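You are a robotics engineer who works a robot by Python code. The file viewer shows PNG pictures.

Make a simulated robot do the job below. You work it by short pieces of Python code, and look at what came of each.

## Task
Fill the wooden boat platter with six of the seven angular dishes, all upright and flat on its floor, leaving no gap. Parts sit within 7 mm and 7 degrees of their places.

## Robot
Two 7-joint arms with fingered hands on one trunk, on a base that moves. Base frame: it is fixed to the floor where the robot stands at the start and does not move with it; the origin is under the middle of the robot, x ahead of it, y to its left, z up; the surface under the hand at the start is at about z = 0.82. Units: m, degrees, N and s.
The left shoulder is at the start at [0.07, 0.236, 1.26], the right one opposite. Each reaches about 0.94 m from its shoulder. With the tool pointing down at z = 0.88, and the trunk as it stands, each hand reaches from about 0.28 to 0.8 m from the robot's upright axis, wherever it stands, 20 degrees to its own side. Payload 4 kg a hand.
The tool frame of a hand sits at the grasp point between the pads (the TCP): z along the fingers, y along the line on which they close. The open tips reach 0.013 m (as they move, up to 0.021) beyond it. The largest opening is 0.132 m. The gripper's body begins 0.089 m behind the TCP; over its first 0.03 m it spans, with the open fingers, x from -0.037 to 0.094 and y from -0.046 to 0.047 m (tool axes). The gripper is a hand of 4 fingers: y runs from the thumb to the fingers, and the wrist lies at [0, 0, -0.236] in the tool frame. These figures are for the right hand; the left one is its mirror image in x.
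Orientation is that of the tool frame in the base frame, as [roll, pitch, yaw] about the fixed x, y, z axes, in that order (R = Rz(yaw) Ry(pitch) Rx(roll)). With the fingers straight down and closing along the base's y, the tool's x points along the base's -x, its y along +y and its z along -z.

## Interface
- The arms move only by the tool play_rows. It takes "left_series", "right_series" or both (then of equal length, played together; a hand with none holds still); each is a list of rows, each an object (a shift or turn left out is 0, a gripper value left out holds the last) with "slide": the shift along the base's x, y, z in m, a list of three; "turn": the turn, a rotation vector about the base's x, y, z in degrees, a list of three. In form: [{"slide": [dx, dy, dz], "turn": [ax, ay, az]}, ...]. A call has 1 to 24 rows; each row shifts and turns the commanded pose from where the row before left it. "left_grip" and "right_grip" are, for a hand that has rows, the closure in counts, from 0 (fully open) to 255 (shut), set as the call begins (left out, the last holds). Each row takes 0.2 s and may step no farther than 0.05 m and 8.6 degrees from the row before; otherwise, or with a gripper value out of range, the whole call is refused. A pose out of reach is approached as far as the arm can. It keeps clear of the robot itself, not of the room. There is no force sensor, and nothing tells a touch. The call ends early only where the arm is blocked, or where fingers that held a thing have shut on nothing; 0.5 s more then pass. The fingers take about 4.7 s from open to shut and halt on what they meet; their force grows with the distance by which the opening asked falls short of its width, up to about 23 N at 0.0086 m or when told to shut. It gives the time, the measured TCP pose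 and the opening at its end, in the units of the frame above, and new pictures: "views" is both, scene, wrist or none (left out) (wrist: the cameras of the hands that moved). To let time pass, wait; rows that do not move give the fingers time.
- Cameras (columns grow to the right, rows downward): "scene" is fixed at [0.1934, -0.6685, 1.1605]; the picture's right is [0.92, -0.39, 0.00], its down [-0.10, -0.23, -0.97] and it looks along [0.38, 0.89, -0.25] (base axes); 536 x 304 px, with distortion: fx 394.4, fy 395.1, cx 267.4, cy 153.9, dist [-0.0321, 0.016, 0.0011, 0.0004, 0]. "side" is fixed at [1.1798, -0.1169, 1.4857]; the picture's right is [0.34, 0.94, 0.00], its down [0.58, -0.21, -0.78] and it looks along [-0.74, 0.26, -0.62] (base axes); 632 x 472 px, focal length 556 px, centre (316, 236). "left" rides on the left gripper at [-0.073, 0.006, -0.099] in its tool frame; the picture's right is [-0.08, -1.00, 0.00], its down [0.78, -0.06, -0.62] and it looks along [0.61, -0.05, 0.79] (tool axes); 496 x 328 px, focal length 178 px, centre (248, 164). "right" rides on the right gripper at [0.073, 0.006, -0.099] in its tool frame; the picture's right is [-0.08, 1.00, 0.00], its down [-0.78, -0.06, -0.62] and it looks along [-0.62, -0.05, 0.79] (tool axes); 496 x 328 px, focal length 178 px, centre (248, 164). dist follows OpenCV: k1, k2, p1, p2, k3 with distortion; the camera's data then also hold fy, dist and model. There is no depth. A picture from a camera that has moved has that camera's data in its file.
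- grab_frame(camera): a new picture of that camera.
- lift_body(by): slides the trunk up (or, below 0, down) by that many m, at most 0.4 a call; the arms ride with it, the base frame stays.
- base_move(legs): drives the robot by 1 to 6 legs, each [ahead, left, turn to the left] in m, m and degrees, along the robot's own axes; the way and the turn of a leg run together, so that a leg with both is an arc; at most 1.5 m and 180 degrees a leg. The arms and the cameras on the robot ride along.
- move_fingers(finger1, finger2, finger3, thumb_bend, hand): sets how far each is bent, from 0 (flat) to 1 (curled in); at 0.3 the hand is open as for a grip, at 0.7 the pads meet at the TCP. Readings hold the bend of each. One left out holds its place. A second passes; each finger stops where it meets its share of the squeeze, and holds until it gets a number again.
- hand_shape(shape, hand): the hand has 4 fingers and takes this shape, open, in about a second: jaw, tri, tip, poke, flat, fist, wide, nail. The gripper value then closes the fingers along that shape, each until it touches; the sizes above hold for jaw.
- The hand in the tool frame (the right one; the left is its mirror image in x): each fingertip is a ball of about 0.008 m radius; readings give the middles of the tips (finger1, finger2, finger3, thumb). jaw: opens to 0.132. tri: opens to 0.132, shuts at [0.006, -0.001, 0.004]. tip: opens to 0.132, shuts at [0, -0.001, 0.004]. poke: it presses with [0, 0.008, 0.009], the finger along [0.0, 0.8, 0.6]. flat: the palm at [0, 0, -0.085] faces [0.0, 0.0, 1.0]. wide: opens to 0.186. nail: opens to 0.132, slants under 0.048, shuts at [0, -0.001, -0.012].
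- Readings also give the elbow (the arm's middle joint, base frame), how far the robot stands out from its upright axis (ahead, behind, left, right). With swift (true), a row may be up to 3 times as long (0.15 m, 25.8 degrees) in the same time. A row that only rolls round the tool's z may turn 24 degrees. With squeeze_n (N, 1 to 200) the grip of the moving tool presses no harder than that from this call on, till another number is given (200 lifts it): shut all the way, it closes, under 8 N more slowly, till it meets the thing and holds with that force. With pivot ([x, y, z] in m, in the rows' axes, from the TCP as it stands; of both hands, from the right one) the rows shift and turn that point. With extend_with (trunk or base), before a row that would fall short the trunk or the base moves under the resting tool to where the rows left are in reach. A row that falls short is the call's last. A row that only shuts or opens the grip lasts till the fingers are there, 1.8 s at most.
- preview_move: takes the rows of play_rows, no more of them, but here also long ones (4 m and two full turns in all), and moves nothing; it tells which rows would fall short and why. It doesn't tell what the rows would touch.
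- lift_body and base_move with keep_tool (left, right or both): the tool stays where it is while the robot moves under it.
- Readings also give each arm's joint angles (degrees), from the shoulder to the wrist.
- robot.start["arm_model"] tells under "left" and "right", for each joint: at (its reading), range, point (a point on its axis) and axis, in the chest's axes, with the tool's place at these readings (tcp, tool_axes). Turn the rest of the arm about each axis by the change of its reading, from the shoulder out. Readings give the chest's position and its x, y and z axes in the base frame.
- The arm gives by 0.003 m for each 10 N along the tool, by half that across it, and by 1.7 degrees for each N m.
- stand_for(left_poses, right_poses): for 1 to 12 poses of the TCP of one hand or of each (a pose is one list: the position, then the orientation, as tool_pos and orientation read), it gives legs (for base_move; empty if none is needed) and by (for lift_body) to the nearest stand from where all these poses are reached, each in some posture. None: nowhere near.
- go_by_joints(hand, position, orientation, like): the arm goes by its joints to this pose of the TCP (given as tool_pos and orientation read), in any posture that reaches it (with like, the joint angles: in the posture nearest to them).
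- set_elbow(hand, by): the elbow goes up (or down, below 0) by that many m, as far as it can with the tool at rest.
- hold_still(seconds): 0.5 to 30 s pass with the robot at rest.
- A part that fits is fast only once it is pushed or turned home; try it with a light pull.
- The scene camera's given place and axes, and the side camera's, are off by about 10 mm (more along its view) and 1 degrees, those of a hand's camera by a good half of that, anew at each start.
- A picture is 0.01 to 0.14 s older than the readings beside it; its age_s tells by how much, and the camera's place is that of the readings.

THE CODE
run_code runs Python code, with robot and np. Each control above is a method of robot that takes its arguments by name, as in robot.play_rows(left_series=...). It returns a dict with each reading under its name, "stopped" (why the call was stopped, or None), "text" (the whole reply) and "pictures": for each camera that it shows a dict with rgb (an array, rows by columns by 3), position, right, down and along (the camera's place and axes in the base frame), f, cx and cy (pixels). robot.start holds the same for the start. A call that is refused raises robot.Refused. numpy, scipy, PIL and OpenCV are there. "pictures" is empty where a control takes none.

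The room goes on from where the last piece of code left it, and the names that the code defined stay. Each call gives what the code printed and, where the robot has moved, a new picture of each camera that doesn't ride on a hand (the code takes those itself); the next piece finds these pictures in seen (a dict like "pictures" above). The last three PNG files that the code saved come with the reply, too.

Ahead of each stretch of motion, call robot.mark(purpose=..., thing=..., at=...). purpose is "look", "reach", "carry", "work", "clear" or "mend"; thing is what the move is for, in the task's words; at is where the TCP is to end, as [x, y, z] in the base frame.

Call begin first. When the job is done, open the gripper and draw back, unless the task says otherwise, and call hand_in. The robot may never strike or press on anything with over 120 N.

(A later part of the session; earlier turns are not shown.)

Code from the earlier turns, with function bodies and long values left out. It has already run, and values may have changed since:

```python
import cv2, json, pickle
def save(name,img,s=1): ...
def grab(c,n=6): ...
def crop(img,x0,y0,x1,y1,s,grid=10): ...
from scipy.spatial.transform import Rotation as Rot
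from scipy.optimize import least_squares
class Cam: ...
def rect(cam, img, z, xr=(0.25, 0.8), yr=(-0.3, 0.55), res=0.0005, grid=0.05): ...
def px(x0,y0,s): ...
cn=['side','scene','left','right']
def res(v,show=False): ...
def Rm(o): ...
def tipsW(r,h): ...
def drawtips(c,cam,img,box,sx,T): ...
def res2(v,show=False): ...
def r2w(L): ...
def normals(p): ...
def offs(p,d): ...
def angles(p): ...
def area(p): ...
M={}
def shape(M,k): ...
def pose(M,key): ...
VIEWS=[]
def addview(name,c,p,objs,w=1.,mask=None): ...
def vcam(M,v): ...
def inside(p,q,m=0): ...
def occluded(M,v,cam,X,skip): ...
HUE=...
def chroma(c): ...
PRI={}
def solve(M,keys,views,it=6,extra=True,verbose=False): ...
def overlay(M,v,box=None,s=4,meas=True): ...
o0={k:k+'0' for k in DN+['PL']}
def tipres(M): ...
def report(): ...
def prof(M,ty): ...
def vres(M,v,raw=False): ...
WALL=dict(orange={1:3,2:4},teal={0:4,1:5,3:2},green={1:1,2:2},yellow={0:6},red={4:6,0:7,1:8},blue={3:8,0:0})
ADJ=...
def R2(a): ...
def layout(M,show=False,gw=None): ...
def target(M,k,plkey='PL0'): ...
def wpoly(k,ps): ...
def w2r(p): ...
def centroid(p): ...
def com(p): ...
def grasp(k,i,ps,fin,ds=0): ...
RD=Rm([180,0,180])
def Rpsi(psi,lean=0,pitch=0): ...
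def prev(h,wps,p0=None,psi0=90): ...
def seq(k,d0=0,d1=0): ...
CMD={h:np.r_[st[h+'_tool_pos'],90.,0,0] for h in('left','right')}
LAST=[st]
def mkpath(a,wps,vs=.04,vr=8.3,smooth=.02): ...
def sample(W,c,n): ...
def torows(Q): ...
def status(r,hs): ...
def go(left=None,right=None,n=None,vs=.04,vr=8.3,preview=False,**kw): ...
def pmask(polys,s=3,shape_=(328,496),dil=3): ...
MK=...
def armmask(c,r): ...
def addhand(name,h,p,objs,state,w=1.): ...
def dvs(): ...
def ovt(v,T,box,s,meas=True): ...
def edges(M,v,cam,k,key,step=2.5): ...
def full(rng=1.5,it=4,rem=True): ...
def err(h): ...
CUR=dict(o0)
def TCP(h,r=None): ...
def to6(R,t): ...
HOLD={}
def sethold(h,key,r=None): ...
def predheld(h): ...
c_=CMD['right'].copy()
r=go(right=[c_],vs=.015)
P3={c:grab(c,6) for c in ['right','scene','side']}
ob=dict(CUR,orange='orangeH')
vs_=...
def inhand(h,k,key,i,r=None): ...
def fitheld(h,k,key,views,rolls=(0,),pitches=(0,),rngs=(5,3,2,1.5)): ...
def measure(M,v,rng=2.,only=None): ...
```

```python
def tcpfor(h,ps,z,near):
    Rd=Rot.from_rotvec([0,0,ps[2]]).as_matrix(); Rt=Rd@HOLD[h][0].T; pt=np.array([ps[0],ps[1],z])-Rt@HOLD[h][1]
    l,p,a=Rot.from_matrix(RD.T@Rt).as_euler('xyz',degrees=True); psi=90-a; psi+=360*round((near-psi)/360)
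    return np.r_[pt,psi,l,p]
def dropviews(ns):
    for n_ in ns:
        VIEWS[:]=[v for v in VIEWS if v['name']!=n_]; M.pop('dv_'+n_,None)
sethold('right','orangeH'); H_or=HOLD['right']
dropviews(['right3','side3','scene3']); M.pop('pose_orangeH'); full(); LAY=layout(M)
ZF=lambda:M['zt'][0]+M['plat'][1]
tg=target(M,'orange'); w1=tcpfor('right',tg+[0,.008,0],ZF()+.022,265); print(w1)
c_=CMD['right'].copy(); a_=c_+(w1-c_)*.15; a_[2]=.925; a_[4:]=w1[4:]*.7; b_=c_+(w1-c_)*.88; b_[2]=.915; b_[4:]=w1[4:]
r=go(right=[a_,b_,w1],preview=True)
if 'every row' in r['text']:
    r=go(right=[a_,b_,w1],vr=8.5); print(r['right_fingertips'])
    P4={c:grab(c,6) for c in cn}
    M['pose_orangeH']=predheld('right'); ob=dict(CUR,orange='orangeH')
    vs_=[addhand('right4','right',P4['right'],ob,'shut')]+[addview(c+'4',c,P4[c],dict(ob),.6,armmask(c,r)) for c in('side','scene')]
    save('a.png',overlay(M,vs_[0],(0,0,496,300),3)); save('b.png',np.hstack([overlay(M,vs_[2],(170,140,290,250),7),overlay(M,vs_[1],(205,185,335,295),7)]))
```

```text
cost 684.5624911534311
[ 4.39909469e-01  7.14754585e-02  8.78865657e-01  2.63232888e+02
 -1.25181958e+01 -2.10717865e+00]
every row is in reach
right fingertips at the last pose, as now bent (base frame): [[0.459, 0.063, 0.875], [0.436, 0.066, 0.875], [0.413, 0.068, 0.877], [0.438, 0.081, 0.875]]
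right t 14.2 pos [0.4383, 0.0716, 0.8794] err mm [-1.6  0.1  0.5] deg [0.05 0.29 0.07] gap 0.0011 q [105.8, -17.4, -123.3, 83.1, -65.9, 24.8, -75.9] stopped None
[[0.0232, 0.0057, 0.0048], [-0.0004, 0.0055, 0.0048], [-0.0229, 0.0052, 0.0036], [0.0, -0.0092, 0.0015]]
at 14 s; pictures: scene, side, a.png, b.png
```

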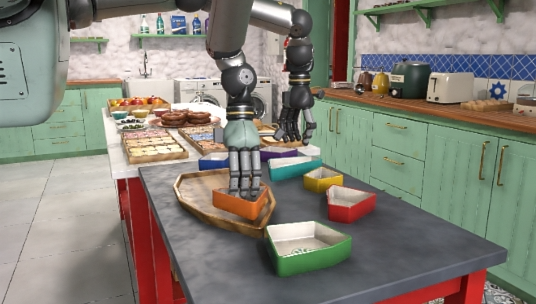

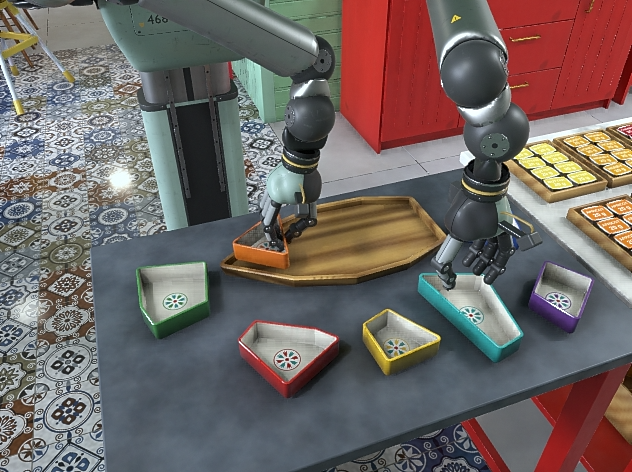

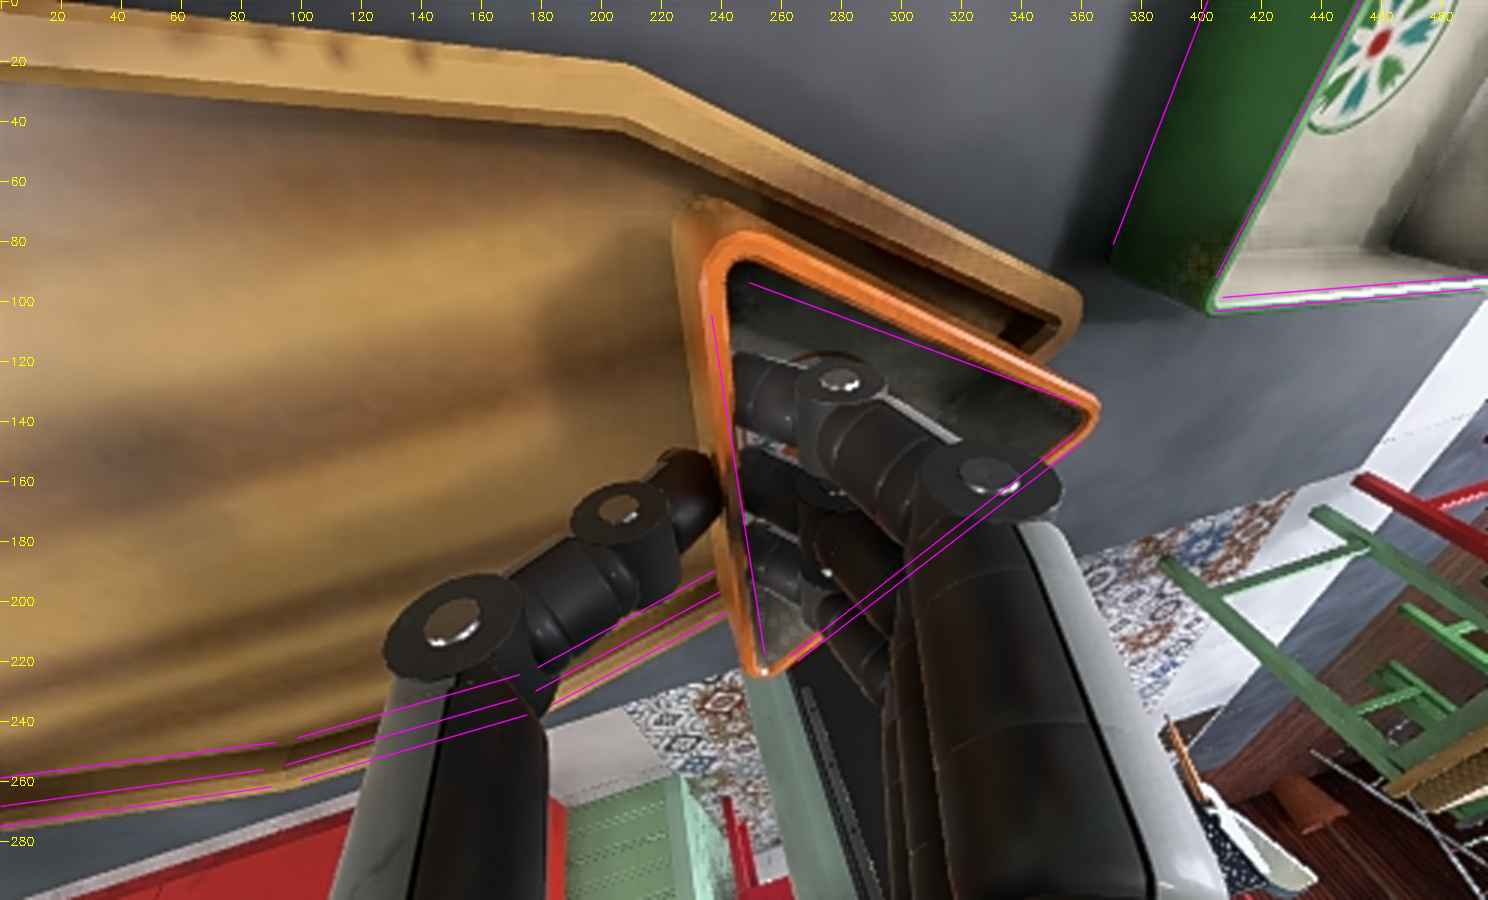

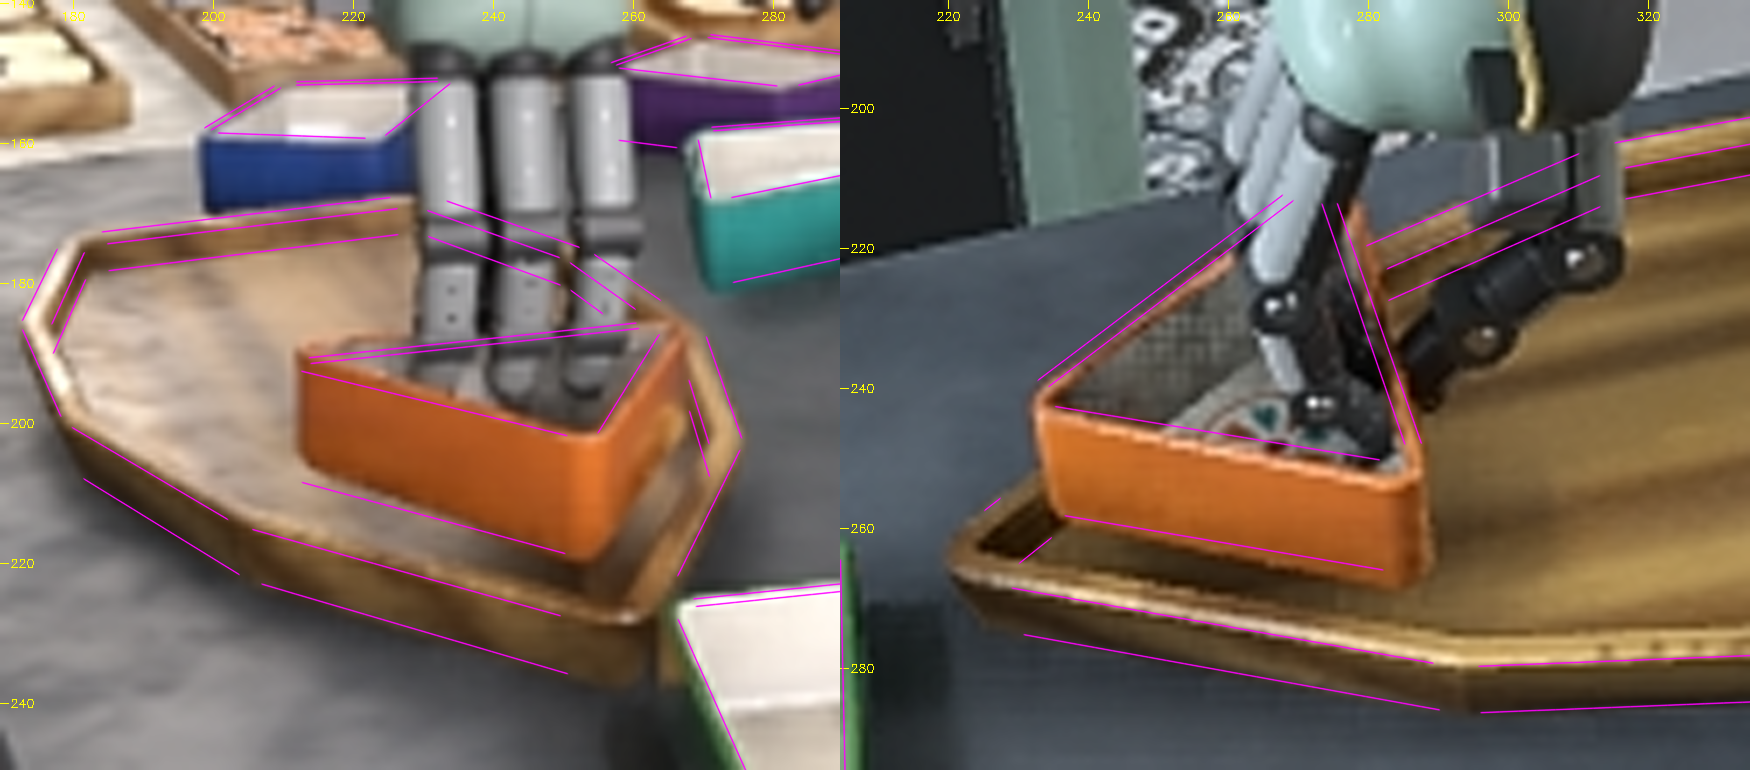

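```python
def prof(M,ty):
    H,T,e,rb,tp=M['dish']; Hp,F,W,cw,ch,Wb,fl=M['plat']
    return {'to':(-T/2,H-T/2,T/2),'ti':(-T/2,H-T/2,T/2),'tc':(-T,H-e,0),'bo':(-rb-tp,rb,rb),
            'Pto':(W-.001,Hp-.001,.001),'Ptc':(W-.0003,Hp-.0003,0),'Pbo':(Wb,0,0),'Pfl':(0,F,0),'Pch':(fl,Hp-ch,0)}[ty]
def edges(M,v,cam,k,key,step=2.5):
    R,t=pose(M,key); p=shape(M,k); tt,n,L=normals(p); Cl=(cam.C-t)@R; an=angles(p)
    for i in range(len(p)):
        outer=(Cl[:2]-p[i])@n[i]; sn=outer/np.linalg.norm(Cl-np.r_[p[i]+tt[i]*L[i]/2,0]); tn=outer/Cl[2]
        if k=='PL': tys=['Pbo','Ptc'] if sn>0.4 else (['Ptc'] if tn>.3 else (['Pto','Pfl','Pch'] if tn<-0.3 else (['Pto'] if tn<.2 else [])))
        else: tys=['bo','ti'] if sn>.4 else (['ti'] if outer>.001 else (['to','tc'] if outer<-.004 else ['to','ti']))
        m0=0.003+0.007/np.tan(np.radians(an[i]/2)); m1=0.003+0.007/np.tan(np.radians(an[(i+1)%len(p)]/2))
        if L[i]<m0+m1+.001: continue
        for ty in tys:
            o,h,r=prof(M,ty); A=np.r_[p[i]+n[i]*o,h]@R.T+t; u=np.r_[tt[i],0]@R.T; nw=np.r_[n[i],0]@R.T
            ss=np.linspace(m0,L[i]-m1,40); e=A+np.outer(ss,u); e2=cam.proj(e)
            ok=((e-cam.C)@cam.R[2]>.02)&(e2[:,0]>0)&(e2[:,0]<2*cam.cx)&(e2[:,1]>0)&(e2[:,1]<2*cam.cy)
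            if ok.sum()<3: continue
            ss=ss[ok]; e2=e2[ok]; ns=int(np.clip(np.linalg.norm(e2[-1]-e2[0])/step,2,30))
            X=A+np.outer(np.linspace(ss[0],ss[-1],ns),u)
            m=np.cross(u,A-cam.C); m/=np.linalg.norm(m); sg=1 if m@nw>0 else -1
            rr={'to':r,'ti':-r,'bo':r,'Pto':r}.get(ty,0)
            yield i,ty,X+m*sg*rr,m*sg,sg
MK['right','shut']=pmask([[(305,984),(385,640),(500,570),(570,500),(660,445),(705,450),(712,540),(660,610),(560,690),(550,984)],[(765,350),(880,360),(970,440),(1060,470),(1130,620),(1270,984),(885,984),(885,700),(780,590)]],dil=2)
vs_[0]['mask']=MK['right','shut']
fitheld('right','orange','orangeH',vs_,rolls=(0,2),pitches=(-4,0,4))
for v in vs_: measure(M,v,2.5)
solve(M,['pose_orangeH','dv_right4'],vs_,4,False); inhand('right','orange','orangeH',0)
full(); report(); dvs(); inhand('right','orange','orangeH',0); LAY=layout(M)
print(M['pose_orangeH'],target(M,'orange'))
save('a.png',overlay(M,vs_[0],(0,0,496,300),3)); save('b.png',np.hstack([overlay(M,vs_[2],(170,140,290,250),7),overlay(M,vs_[1],(205,185,335,295),7)]))
```

```text
score 48.92908597670421
orange in hand: roll 18.0 pitch -4.3 yaw 2.7; rim at tool y,z [  2.2 -12.9] s 62.7 | world tilt [ 5.3 -2.3] bottom z [0.8599 0.8563 0.849 ]
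cost 853.5812383213207
side [-4.4 -1.6 -7.2] [ 0.21  0.45 -0.26] [0.16 0.02]
scene [ -7.   -1.9 -13.1] [ 0.14  0.12 -0.21] [0.23 0.41]
left [ 3.8 -0.7 20. ] [-0.35 -0.18 -0.41] [ 0.29 -0.01]
right [ 5.  -0.9 -0.2] [-0.15  0.44 -0.31] [0.2  0.24]
zt [824.6]
dish [34.8  4.1  1.   1.9  0.5]
plat [19.   5.5  9.9  4.   2.3  6.4 -0.3]
purple [ 98.7  82.2 118.2  84.7] [ 82.9 111.3  72.3  93.6] [ 0.6977  0.4685 -0.0064]
teal [ 10.6 105.7 192.7  51.2 135.5] [121.5 160.4  58.5  88.2 111.4] [ 0.6741  0.3277 -0.0042]
yellow [ 51.8  78.4 103.8 103.2] [106.5 104.8  88.1  60.6] [ 0.6919  0.172  -0.0035]
red [ 95.7  45.8 113.8 117.6  44.3] [162.8 110.2 107.2  85.2  74.5] [ 0.6537  0.0143 -0.0064]
orange [133.8 125.2 111.2] [60.6 50.7 68.7] [ 0.6597 -0.1582 -0.0068]
blue [ 93.9  84.2 113.   84.2] [110.1  83.3  94.4  72.2] [ 0.4955  0.4647 -0.0022]
green [121.9  98.7  52.8  90.8 100.2] [ 92.1  79.  160.7  92.4 115.7] [ 0.4876 -0.1356 -0.0058]
PL [ 97.1  98.2 106.  127.6 127.6 106.   98.2  97.1 135.1] [108.8 163.4 161.1 162.2  69.  162.2 161.1 163.4 108.8] [ 4.347e-01  3.622e-01 -1.000e-04]
dv_left0 [ 0.3 -0.7  0. ] [-0.09 -0.07 -0.01]
dv_left1 [-0.7  0.7  0. ] [-0.01  0.14 -0.08]
dv_right0 [ 0.1 -0.1  0.3] [ 0.17 -0.06  0.05]
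dv_right1 [ 0.7  0.7 -0.4] [-0.16 -0.1  -0.02]
dv_right4 [-0.1 -0.4 -0.3] [-0.01  0.17 -0.13]
orange in hand: roll 17.6 pitch -4.2 yaw 2.7; rim at tool y,z [  1.9 -12.8] s 62.2 | world tilt [ 4.9 -2.2] bottom z [0.8594 0.8561 0.8494]
[ 0.43547247  0.04586853 -3.15658565  0.85498204  0.08467627 -0.03785359] [ 0.43223641  0.03403799 -3.09026503]
at 14 s; pictures: a.png, b.png
```

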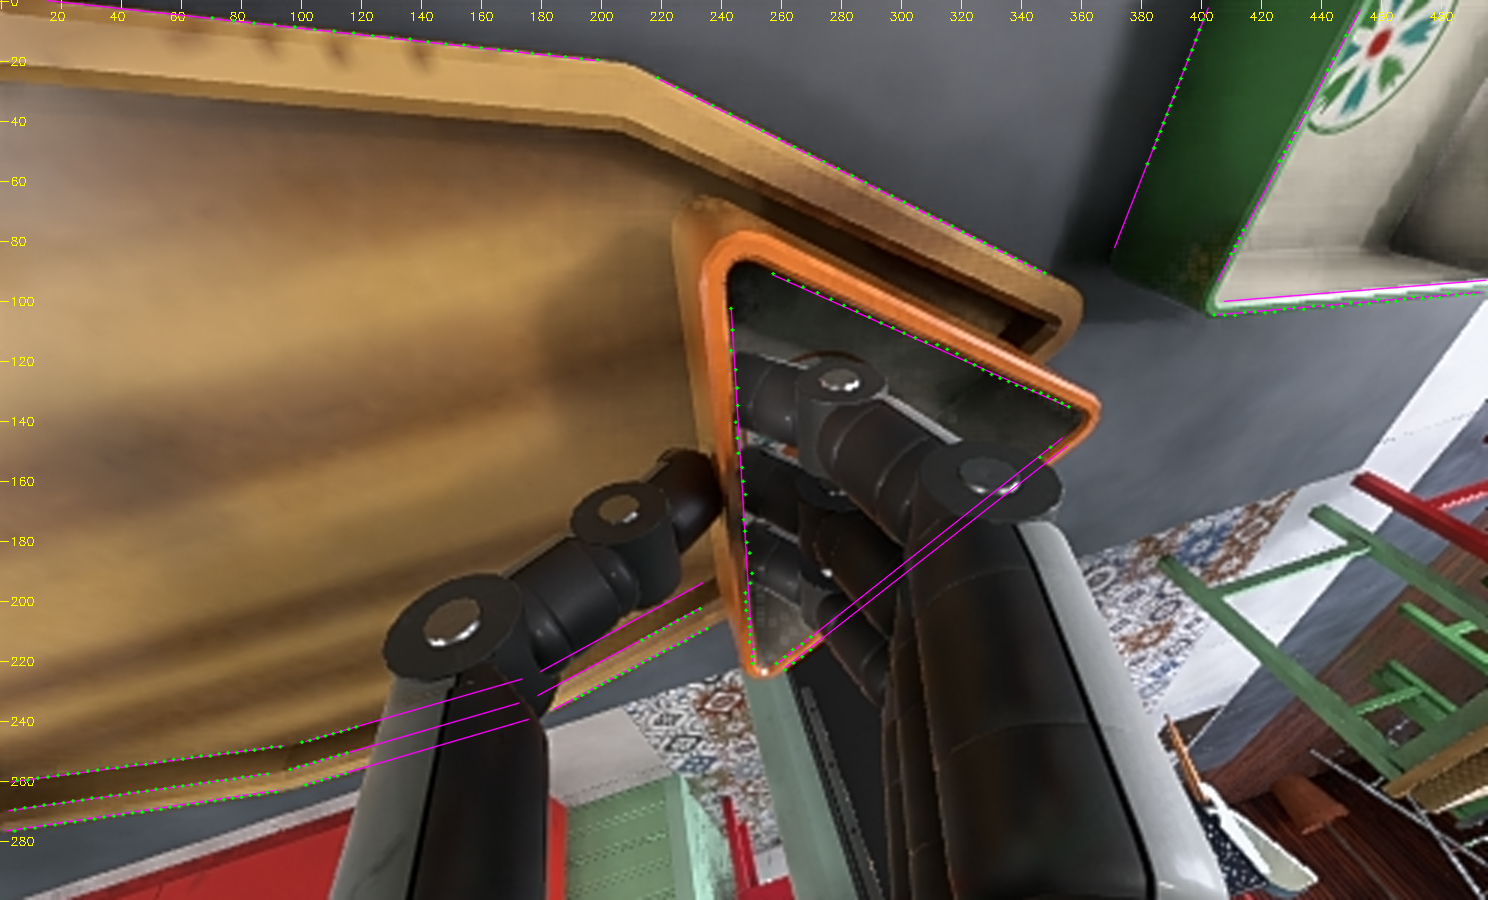

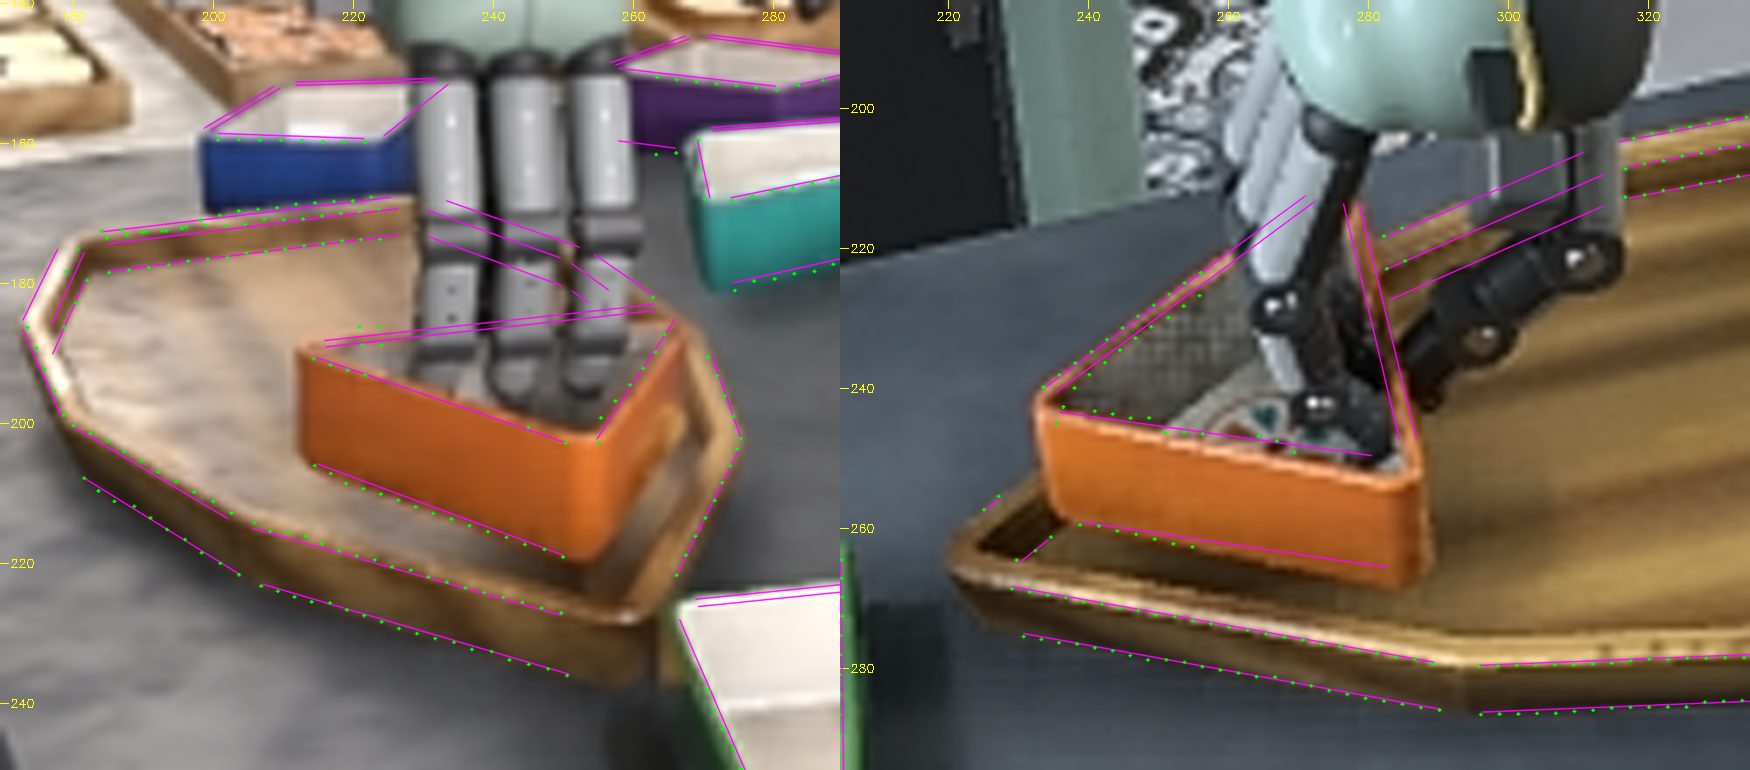

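```python
def rimcorner(M,k,j,ro=.006):
    p=shape(M,k); t,n,L=normals(p); b=-(n[j]+n[j-1]); b/=np.linalg.norm(b); th=np.radians(angles(p)[j]); T=M['dish'][1]
    return np.r_[p[j]+b*(ro/np.sin(th/2)-(ro-T/2)),M['dish'][0]-.001]
def fitcorners(k,key,pts):
    def f(x):
        M['pose_'+key]=x.copy(); R,t=pose(M,key)
        return np.concatenate([(vcam(M,v).proj(R@rimcorner(M,k,j)+t)-uv)/(2 if v['c'] in('left','right') else 1) for v,j,uv in pts])
    s=least_squares(f,M['pose_'+key].copy(),x_scale=.01); print(f(s.x).round(1))
a7=px(170,140,7); b7=px(205,185,7); h3=px(0,0,3)
fitcorners('orange','orangeH',[(vs_[2],1,a7(303,348)),(vs_[2],2,a7(587,440)),(vs_[2],0,a7(682,325)),(vs_[1],2,b7(200,403)),(vs_[1],0,b7(572,478)),(vs_[1],1,b7(517,205)),(vs_[0],0,h3(728,252)),(vs_[0],2,h3(1093,410)),(vs_[0],1,h3(762,673))])
inhand('right','orange','orangeH',0)
for v in vs_[1:]: v['mask']=cv2.erode(v['mask'],np.ones((5,5),np.uint8))
fitheld('right','orange','orangeH',vs_,rngs=(2,1.5)); inhand('right','orange','orangeH',0)
full(); inhand('right','orange','orangeH',0); LAY=layout(M)
print(M['pose_orangeH'],target(M,'orange')); report()
save('a.png',overlay(M,vs_[0],(200,40,400,240),5)); save('b.png',np.hstack([overlay(M,vs_[2],(170,140,290,250),7),overlay(M,vs_[1],(205,185,335,295),7)]))
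```

```text
[-0.6  1.2  0.4  1.   0.3 -0.9 -0.9  0.3 -0.7 -0.6 -2.1 -1.7 -1.2 -1.3
  0.1  1.4 -1.9 -0. ]
orange in hand: roll 14.7 pitch -3.3 yaw 2.8; rim at tool y,z [ 0.5 -9.9] s 63.1 | world tilt [ 2.1 -1. ] bottom z [0.8552 0.8536 0.8508]
score 66.75226967878325
orange in hand: roll 15.8 pitch -2.6 yaw 2.2; rim at tool y,z [  1.3 -11.2] s 62.2 | world tilt [ 3.3 -0.5] bottom z [0.8559 0.8559 0.8503]
cost 842.1923593812099
orange in hand: roll 16.0 pitch -2.8 yaw 2.5; rim at tool y,z [  1.5 -11.3] s 62.1 | world tilt [ 3.4 -0.7] bottom z [0.8561 0.8557 0.8501]
[ 0.43448275  0.04500999  3.12781221  0.8540195   0.059252   -0.01215014] [ 0.43209058  0.03386626 -3.08954961]
side [-4.3 -1.6 -7.4] [ 0.21  0.47 -0.27] [0.16 0.02]
scene [ -7.6  -1.8 -13.8] [ 0.14  0.09 -0.21] [0.2  0.41]
left [ 3.8 -0.7 20.1] [-0.34 -0.19 -0.42] [ 0.28 -0.01]
right [ 4.7 -1.  -0.2] [-0.12  0.41 -0.33] [0.19 0.26]
zt [824.4]
dish [34.9  4.1  1.   1.9  0.5]
plat [19.2  5.7  9.9  4.   2.3  6.2 -0.3]
purple [ 98.7  82.3 118.2  84.7] [ 82.9 111.2  72.3  93.6] [ 0.6977  0.4684 -0.0064]
teal [ 10.5 105.7 192.4  51.1 135.6] [121.4 160.5  58.5  88.6 111. ] [ 0.6741  0.3276 -0.0042]
yellow [ 51.8  78.5 103.8 103.2] [106.5 104.8  88.   60.6] [ 0.6919  0.1719 -0.0035]
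red [ 95.7  45.8 113.8 117.8  44.4] [162.9 110.2 107.2  85.2  74.4] [ 0.6537  0.0141 -0.0064]
orange [133.7 125.5 111.1] [60.9 50.6 68.5] [ 0.6597 -0.1584 -0.0057]
blue [ 94.   84.4 112.9  84. ] [110.1  83.2  94.3  72.4] [ 0.4955  0.4647 -0.0022]
green [122.   98.9  52.6  90.6 100.3] [ 92.1  79.  160.7  92.5 115.7] [ 0.4874 -0.1358 -0.0058]
PL [ 96.9  98.2 105.8 128.  128.  105.8  98.2  96.9 134.9] [108.9 163.3 161.1 162.2  68.9 162.2 161.1 163.3 108.9] [ 4.346e-01  3.621e-01 -2.000e-04]
at 14 s; pictures: a.png, b.png
```

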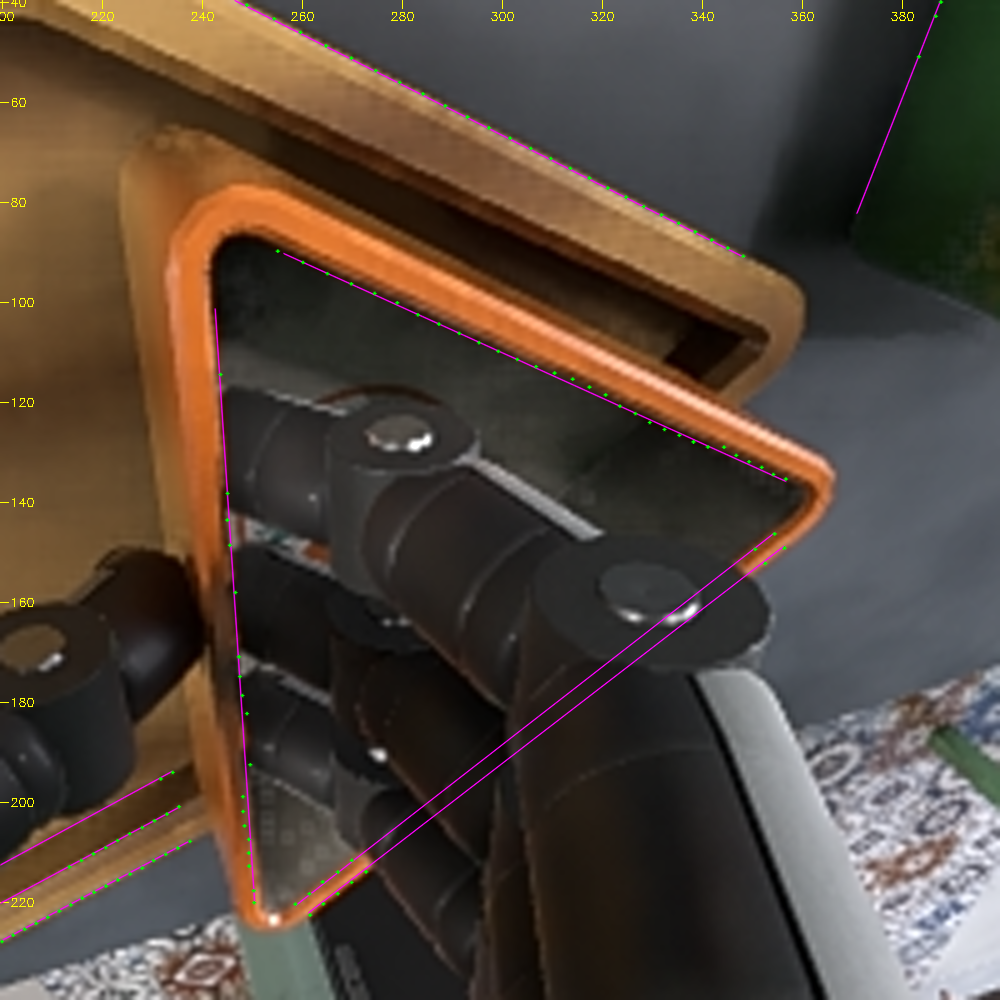

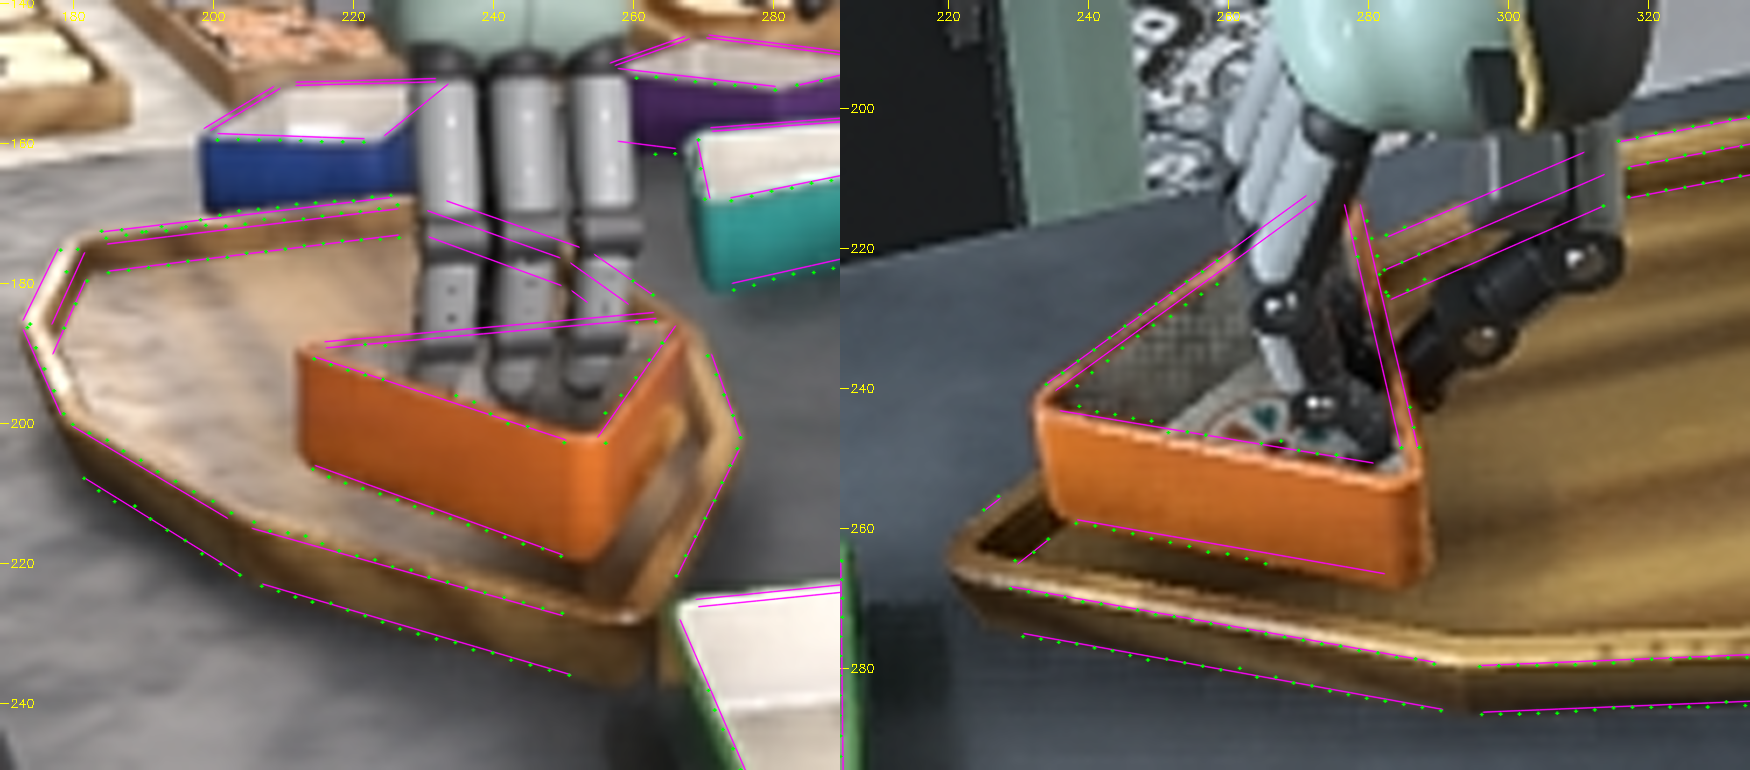

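```python
def measure(M,v,rng=2.,only=None):
    cam=vcam(M,v); img=v['p']['rgbf']; Hh,Ww=img.shape[:2]; out=[m for m in v['meas'] if only is not None and m['k'] not in only]
    for k,key in v['objs'].items():
        if only is not None and k not in only: continue
        hv=chroma(np.array(HUE[k])); hv/=np.linalg.norm(hv)
        for i,ty,X,m,sg in edges(M,v,cam,k,key):
            sk=v.get('skip',())
            if (k,i,ty) in sk or (k,ty) in sk or k in sk: continue
            uv=cam.proj(X); tg=uv[-1]-uv[0]; tg/=np.linalg.norm(tg); nn=np.array([tg[1],-tg[0]]); dv=(cam.proj(X+m*.001)-uv)@nn
            if dv.mean()<0: nn=-nn
            ok=(uv[:,0]>4)&(uv[:,0]<Ww-5)&(uv[:,1]>4)&(uv[:,1]<Hh-5)&~occluded(M,v,cam,X,k)
            if v['mask'] is not None: ok&=v['mask'][np.clip(uv[:,1].round().astype(int),0,Hh-1),np.clip(uv[:,0].round().astype(int),0,Ww-1)]==0
            if ok.sum()<2: continue
            ppm=abs(dv[ok].mean()); uv=uv[ok]; ts=np.arange(-np.ceil(rng)-3,np.ceil(rng)+3.01,.25)
            q=uv[:,None,None,:]+ts[None,:,None,None]*nn+np.array([-1,0,1])[None,None,:,None]*tg
            pr=cv2.remap(img,q[...,0].reshape(len(uv),-1).astype(np.float32),q[...,1].reshape(len(uv),-1).astype(np.float32),cv2.INTER_CUBIC,borderMode=cv2.BORDER_REPLICATE).reshape(len(uv),len(ts),3,3).mean(2)
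            ch=chroma(pr)@hv; lum=pr@np.array([.299,.587,.114]); thr=np.full(len(uv),5.)
            if ty in('to','Pto','bo','Pbo'): f=-ch
            elif ty in('ti','tc'):
                mn=pr[...,np.argmin(HUE[k])]; jm=np.argmax(np.where(ts>-rng,ch,-99),1); ar=np.arange(len(uv))
                br=mn[:,:6].mean(1)-mn[ar,jm]>45; dl=np.clip((lum[ar,jm]-lum[:,:6].mean(1))/50,-.7,.7)
                f=np.where(br[:,None],ch*.5-mn,ch+dl[:,None]*lum); thr=np.where(br,18,6)
            elif ty in('Ptc','Pfl'): f=-lum
            elif ty=='Pch': f=lum
            g=np.zeros_like(f); g[:,2:-2]=f[:,4:]-f[:,:-4]; gl=np.zeros_like(f); gl[:,2:-2]=lum[:,4:]-lum[:,:-4]; pts=[]; ws=[]
            idx=np.where(abs(ts)<=rng)[0]
            for j in range(len(uv)):
                b=idx[np.argmax(g[j,idx])]
                if b in(idx[0],idx[-1]) or g[j,b]<thr[j]: continue
                if k!='PL':
                    bb=b+(4 if ty in('ti','tc') else -4); cc=chroma(pr[j,bb])
                    if cc@hv<8 or cc@hv/np.linalg.norm(cc)<.8: continue
                G=g[j]; wt=1.
                if ty not in('Ptc','Pfl','Pch'):
                    s_=np.sign(gl[j,b-2:b+3].sum()); b2=b-3+np.argmax(s_*gl[j,b-3:b+4])
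                    if s_*gl[j,b2]>min(14,3+.12*lum[j,b]) and abs(b2-b)<3: G=s_*gl[j]; b=b2
                    else: wt=.35
                w=np.clip(G[b-4:b+5]-.5*G[b],0,None); t0=(w*ts[b-4:b+5]).sum()/w.sum()
                pts.append(uv[j]+t0*nn); ws.append(wt)
            if len(pts)>=2: out.append(dict(k=k,key=key,i=i,ty=ty,uv=np.array(pts),sg=sg,ppm=ppm,w=np.array(ws)))
    v['meas']=out
fitheld('right','orange','orangeH',vs_,rolls=(-2,0),rngs=(4,2.5,1.5)); inhand('right','orange','orangeH',0)
full(); inhand('right','orange','orangeH',0); LAY=layout(M)
print(M['pose_orangeH'],target(M,'orange')); report()
save('a.png',overlay(M,vs_[0],(200,40,400,240),5)); save('b.png',np.hstack([overlay(M,vs_[2],(170,140,290,250),7),overlay(M,vs_[1],(205,185,335,295),7)]))
```

```text
score 114.61875785422652
orange in hand: roll 15.2 pitch -2.1 yaw 1.7; rim at tool y,z [  1.6 -10.2] s 62.3 | world tilt [2.7 0.1] bottom z [0.8544 0.8554 0.8503]
cost 1026.9607557985855
orange in hand: roll 14.9 pitch -1.1 yaw 1.7; rim at tool y,z [  1.5 -10. ] s 61.3 | world tilt [2.6 1. ] bottom z [0.8529 0.8561 0.8502]
[0.43383022 0.04394303 3.13795361 0.85307905 0.04505192 0.01806475] [ 0.43225819  0.03288762 -3.08882417]
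side [-6.  -0.7 -7.1] [ 0.14  0.38 -0.26] [0.17 0.  ]
scene [ -7.   -0.8 -13.4] [ 0.07  0.11 -0.22] [0.17 0.33]
left [ 4.  -0.6 19.8] [-0.31 -0.2  -0.39] [ 0.28 -0.11]
right [ 4.6 -1.  -0.6] [-0.16  0.45 -0.4 ] [0.1  0.22]
zt [824.4]
dish [35.2  3.7  1.   1.8  0.4]
plat [19.7  6.2  9.9  4.   2.3  5.7 -0.3]
purple [ 98.2  82.2 117.7  83.3] [ 83.6 110.4  72.4  93.6] [ 0.6977  0.4683 -0.0065]
teal [ 10.2 105.7 192.4  50.8 135.4] [121.  161.   58.3  88.5 111.3] [ 0.674   0.3273 -0.0042]
yellow [ 52.5  79.9 102.5 102.2] [106.4 103.8  87.7  62.1] [ 0.6919  0.1714 -0.0034]
red [ 94.6  45.6 113.2 117.1  44.2] [162.9 110.8 106.7  85.2  74.3] [ 0.6535  0.0139 -0.0064]
orange [131.8 124.9 110.4] [61.3 50.9 67.8] [ 0.6593 -0.1588 -0.0036]
blue [ 93.5  83.7 112.3  83.7] [109.9  83.3  94.4  72.4] [ 0.4953  0.4647 -0.0022]
green [121.5 100.2  51.   91.   99.6] [ 92.1  79.3 159.7  93.  115.8] [ 0.4876 -0.1362 -0.0058]
PL [ 96.9  98.2 105.6 128.3 128.3 105.6  98.2  96.9 135.1] [108.9 163.3 161.2 162.2  68.9 162.2 161.2 163.3 108.9] [ 4.347e-01  3.620e-01 -1.000e-04]
at 14 s; pictures: a.png, b.png
```

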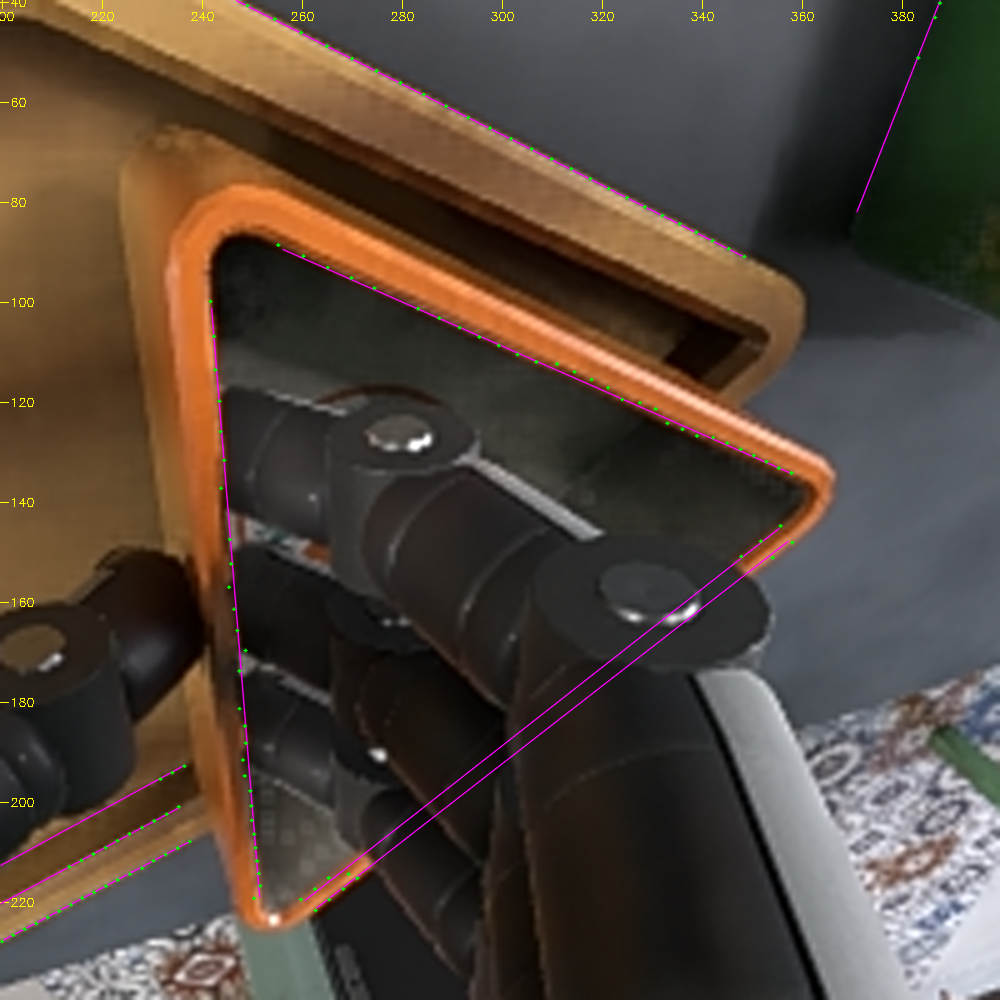

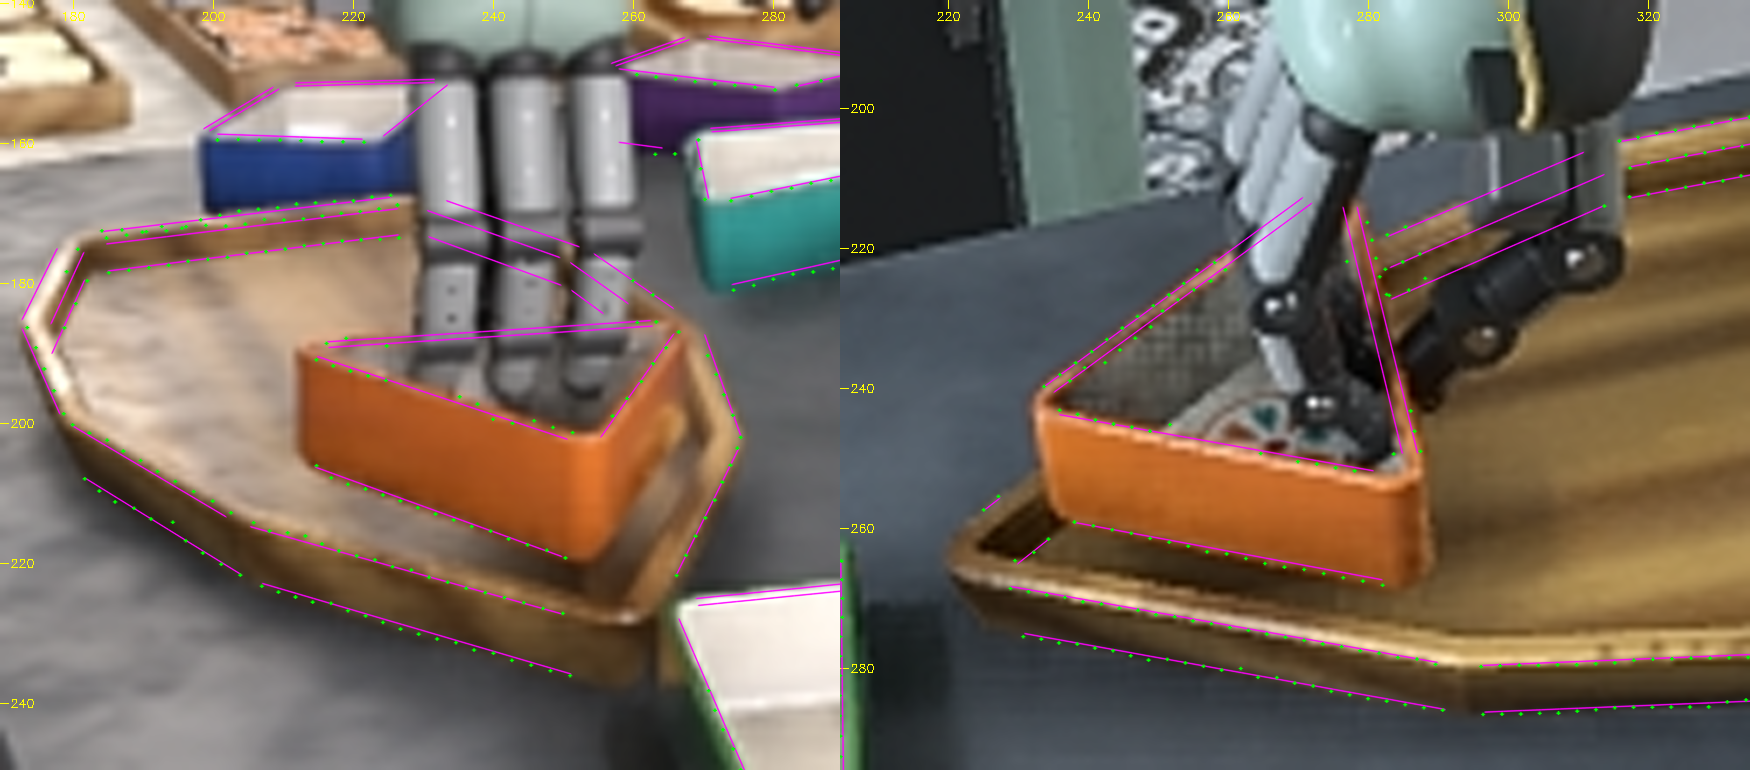

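```python
def setholdcmd(h,key):
    Rt,pt=Rpsi(*CMD[h][3:]),CMD[h][:3]; R,t=pose(M,key); HOLD[h]=(Rt.T@R,Rt.T@(t-pt))
def predcmd(h):
    Rt,pt=Rpsi(*CMD[h][3:]),CMD[h][:3]; return to6(Rt@HOLD[h][0],pt+Rt@HOLD[h][1])
NV=[4]
def look(h,k,state='shut',cams=('side','scene'),init=None):
    NV[0]+=1; n_=str(NV[0]); ob=dict(CUR); key=None
    if k is not None: key=k+'H'+n_; ob[k]=key; M['pose_'+key]=predcmd(h) if init is None else init
    vs=[addhand(h+n_,h,grab(h,6),ob,state)] if h else []
    vs+=[addview(c+n_,c,grab(c,4),dict(ob),.6 if c=='side' else .4,cv2.erode(armmask(c,LAST[0]),np.ones((3,3),np.uint8))) for c in cams]
    return vs,key
def gaps(k,key,others=None):
    R,t=pose(M,key); p=shape(M,k); pl=wpoly('PL',M['pose_'+CUR['PL']]); npl=normals(pl)[1]
    B=(np.c_[p,np.zeros(len(p))]@R.T+t)[:,:2]; Tp=(np.c_[p,np.full(len(p),M['dish'][0])]@R.T+t)[:,:2]
    for i,j in WALL[k].items(): print('  ',k,i,'wall',j,(-(B[[i,(i+1)%len(p)]]-pl[j])@npl[j]*1000).round(1))
    for a,i,b,j in ADJ:
        if b==k: a,i,b,j=b,j,a,i
        if a!=k or not CUR[b].endswith('p'): continue
        q=wpoly(b,M['pose_'+CUR[b]]); tt,n,L=normals(q); o=[]
        for PP in(B,Tp):
            e=PP[[i,(i+1)%len(p)]]; s_=(e-q[j])@tt[j]; gp=(e-q[j])@n[j]; sc_=np.clip(s_,0,L[j]); o.append(((gp[0]+(gp[1]-gp[0])*(sc_-s_[0])/(s_[1]-s_[0]))*1000).round(1))
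        print('  ',k,i,b,j,'bottom',o[0],'top',o[1])
    d=M['pose_'+key][:3]-target(M,k,CUR['PL']); print('  ',k,'off target mm',(d[:2]*1000).round(1),'deg',round((np.degrees(d[2])+180)%360-180,2))
def show(vs,c=None,meas=True,half=60):
    ims=[]
    for v in vs:
        if v['c'] in('left','right'): save('a.png',overlay(M,v,(0,0,496,300),3,meas))
        else:
            u=vcam(M,v).proj(c).round().astype(int); Hh,Ww=v['p']['rgb'].shape[:2]; x=int(np.clip(u[0],half+8,Ww-half-8)); y=int(np.clip(u[1],half,Hh-half)); ims.append(overlay(M,v,(x-half-8,y-half,x+half+8,y+half),int(420/half),meas))
    if ims: save('b.png',np.hstack(ims))
LAY=layout(M,True)
setholdcmd('right','orangeH'); tg=target(M,'orange')
r=go(right=[tcpfor('right',tg+[0,.008,0],ZF()+.014,265),tcpfor('right',tg+[0,.005,0],ZF()+.004,265),tcpfor('right',tg+[0,-.0005,0],ZF()+.001,265),tcpfor('right',tg+[0,-.001,0],ZF()-.0003,265)],vs=.006,vr=2.5)
vs_,key=look('right','orange'); fitheld('right','orange',key,vs_,rolls=(-2,0),rngs=(3,2,1.5))
for v in vs_: measure(M,v,2)
solve(M,['pose_'+key,'dv_'+vs_[0]['name']],vs_,4,False); inhand('right','orange',key,0); gaps('orange',key); print(ZF())
show(vs_,pose(M,key)[1]+[0,0,.02])
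```

```text
orange 1 wall 3 [2.2 1.6]
orange 2 wall 4 [1.1 2.6]
teal 0 wall 4 [1.3 1. ]
teal 1 wall 5 [1.9 1.8]
teal 3 wall 2 [1.8 1.7]
green 1 wall 1 [1.9 1.6]
green 2 wall 2 [1.1 2.2]
yellow 0 wall 6 [2.5 0.3]
red 4 wall 6 [1.5 1.7]
red 0 wall 7 [1.5 2.5]
red 1 wall 8 [2.2 1.2]
blue 3 wall 8 [1.7 2. ]
blue 0 wall 0 [2.6 1.2]
orange 0 teal 4 [1.5 0.8]
green 3 teal 2 [1.6 1.4]
yellow 3 teal 2 [-0.4  1.9]
green 4 yellow 2 [0.2 1.3]
yellow 1 red 3 [1.3 0.3]
blue 1 green 0 [1.1 1.1]
blue 2 red 2 [0.7 1.6]
red 3 green 0 [1.4 1.3]
gaps [1.81247968 1.06537721]
right t 15.7 pos [0.4342, 0.065, 0.8597] err mm [-2.1  4.2  4.8] deg [ 0.55 -0.21 -0.21] gap 0.0017 q [102.8, -18.5, -124.1, 82.9, -67.8, 20.5, -77.9] stopped None
score 86.38848003807084
orange in hand: roll 12.9 pitch 1.6 yaw 1.5; rim at tool y,z [ 1.6 -8.1] s 63.5 | world tilt [-1.4  2.2] bottom z [0.8304 0.8352 0.835 ]
   orange 1 wall 3 [3.9 1.6]
   orange 2 wall 4 [2.7 2.8]
   orange off target mm [-0.1  1.4] deg -0.74
0.8306183806176687
at 16 s; pictures: scene, side, a.png, b.png
```

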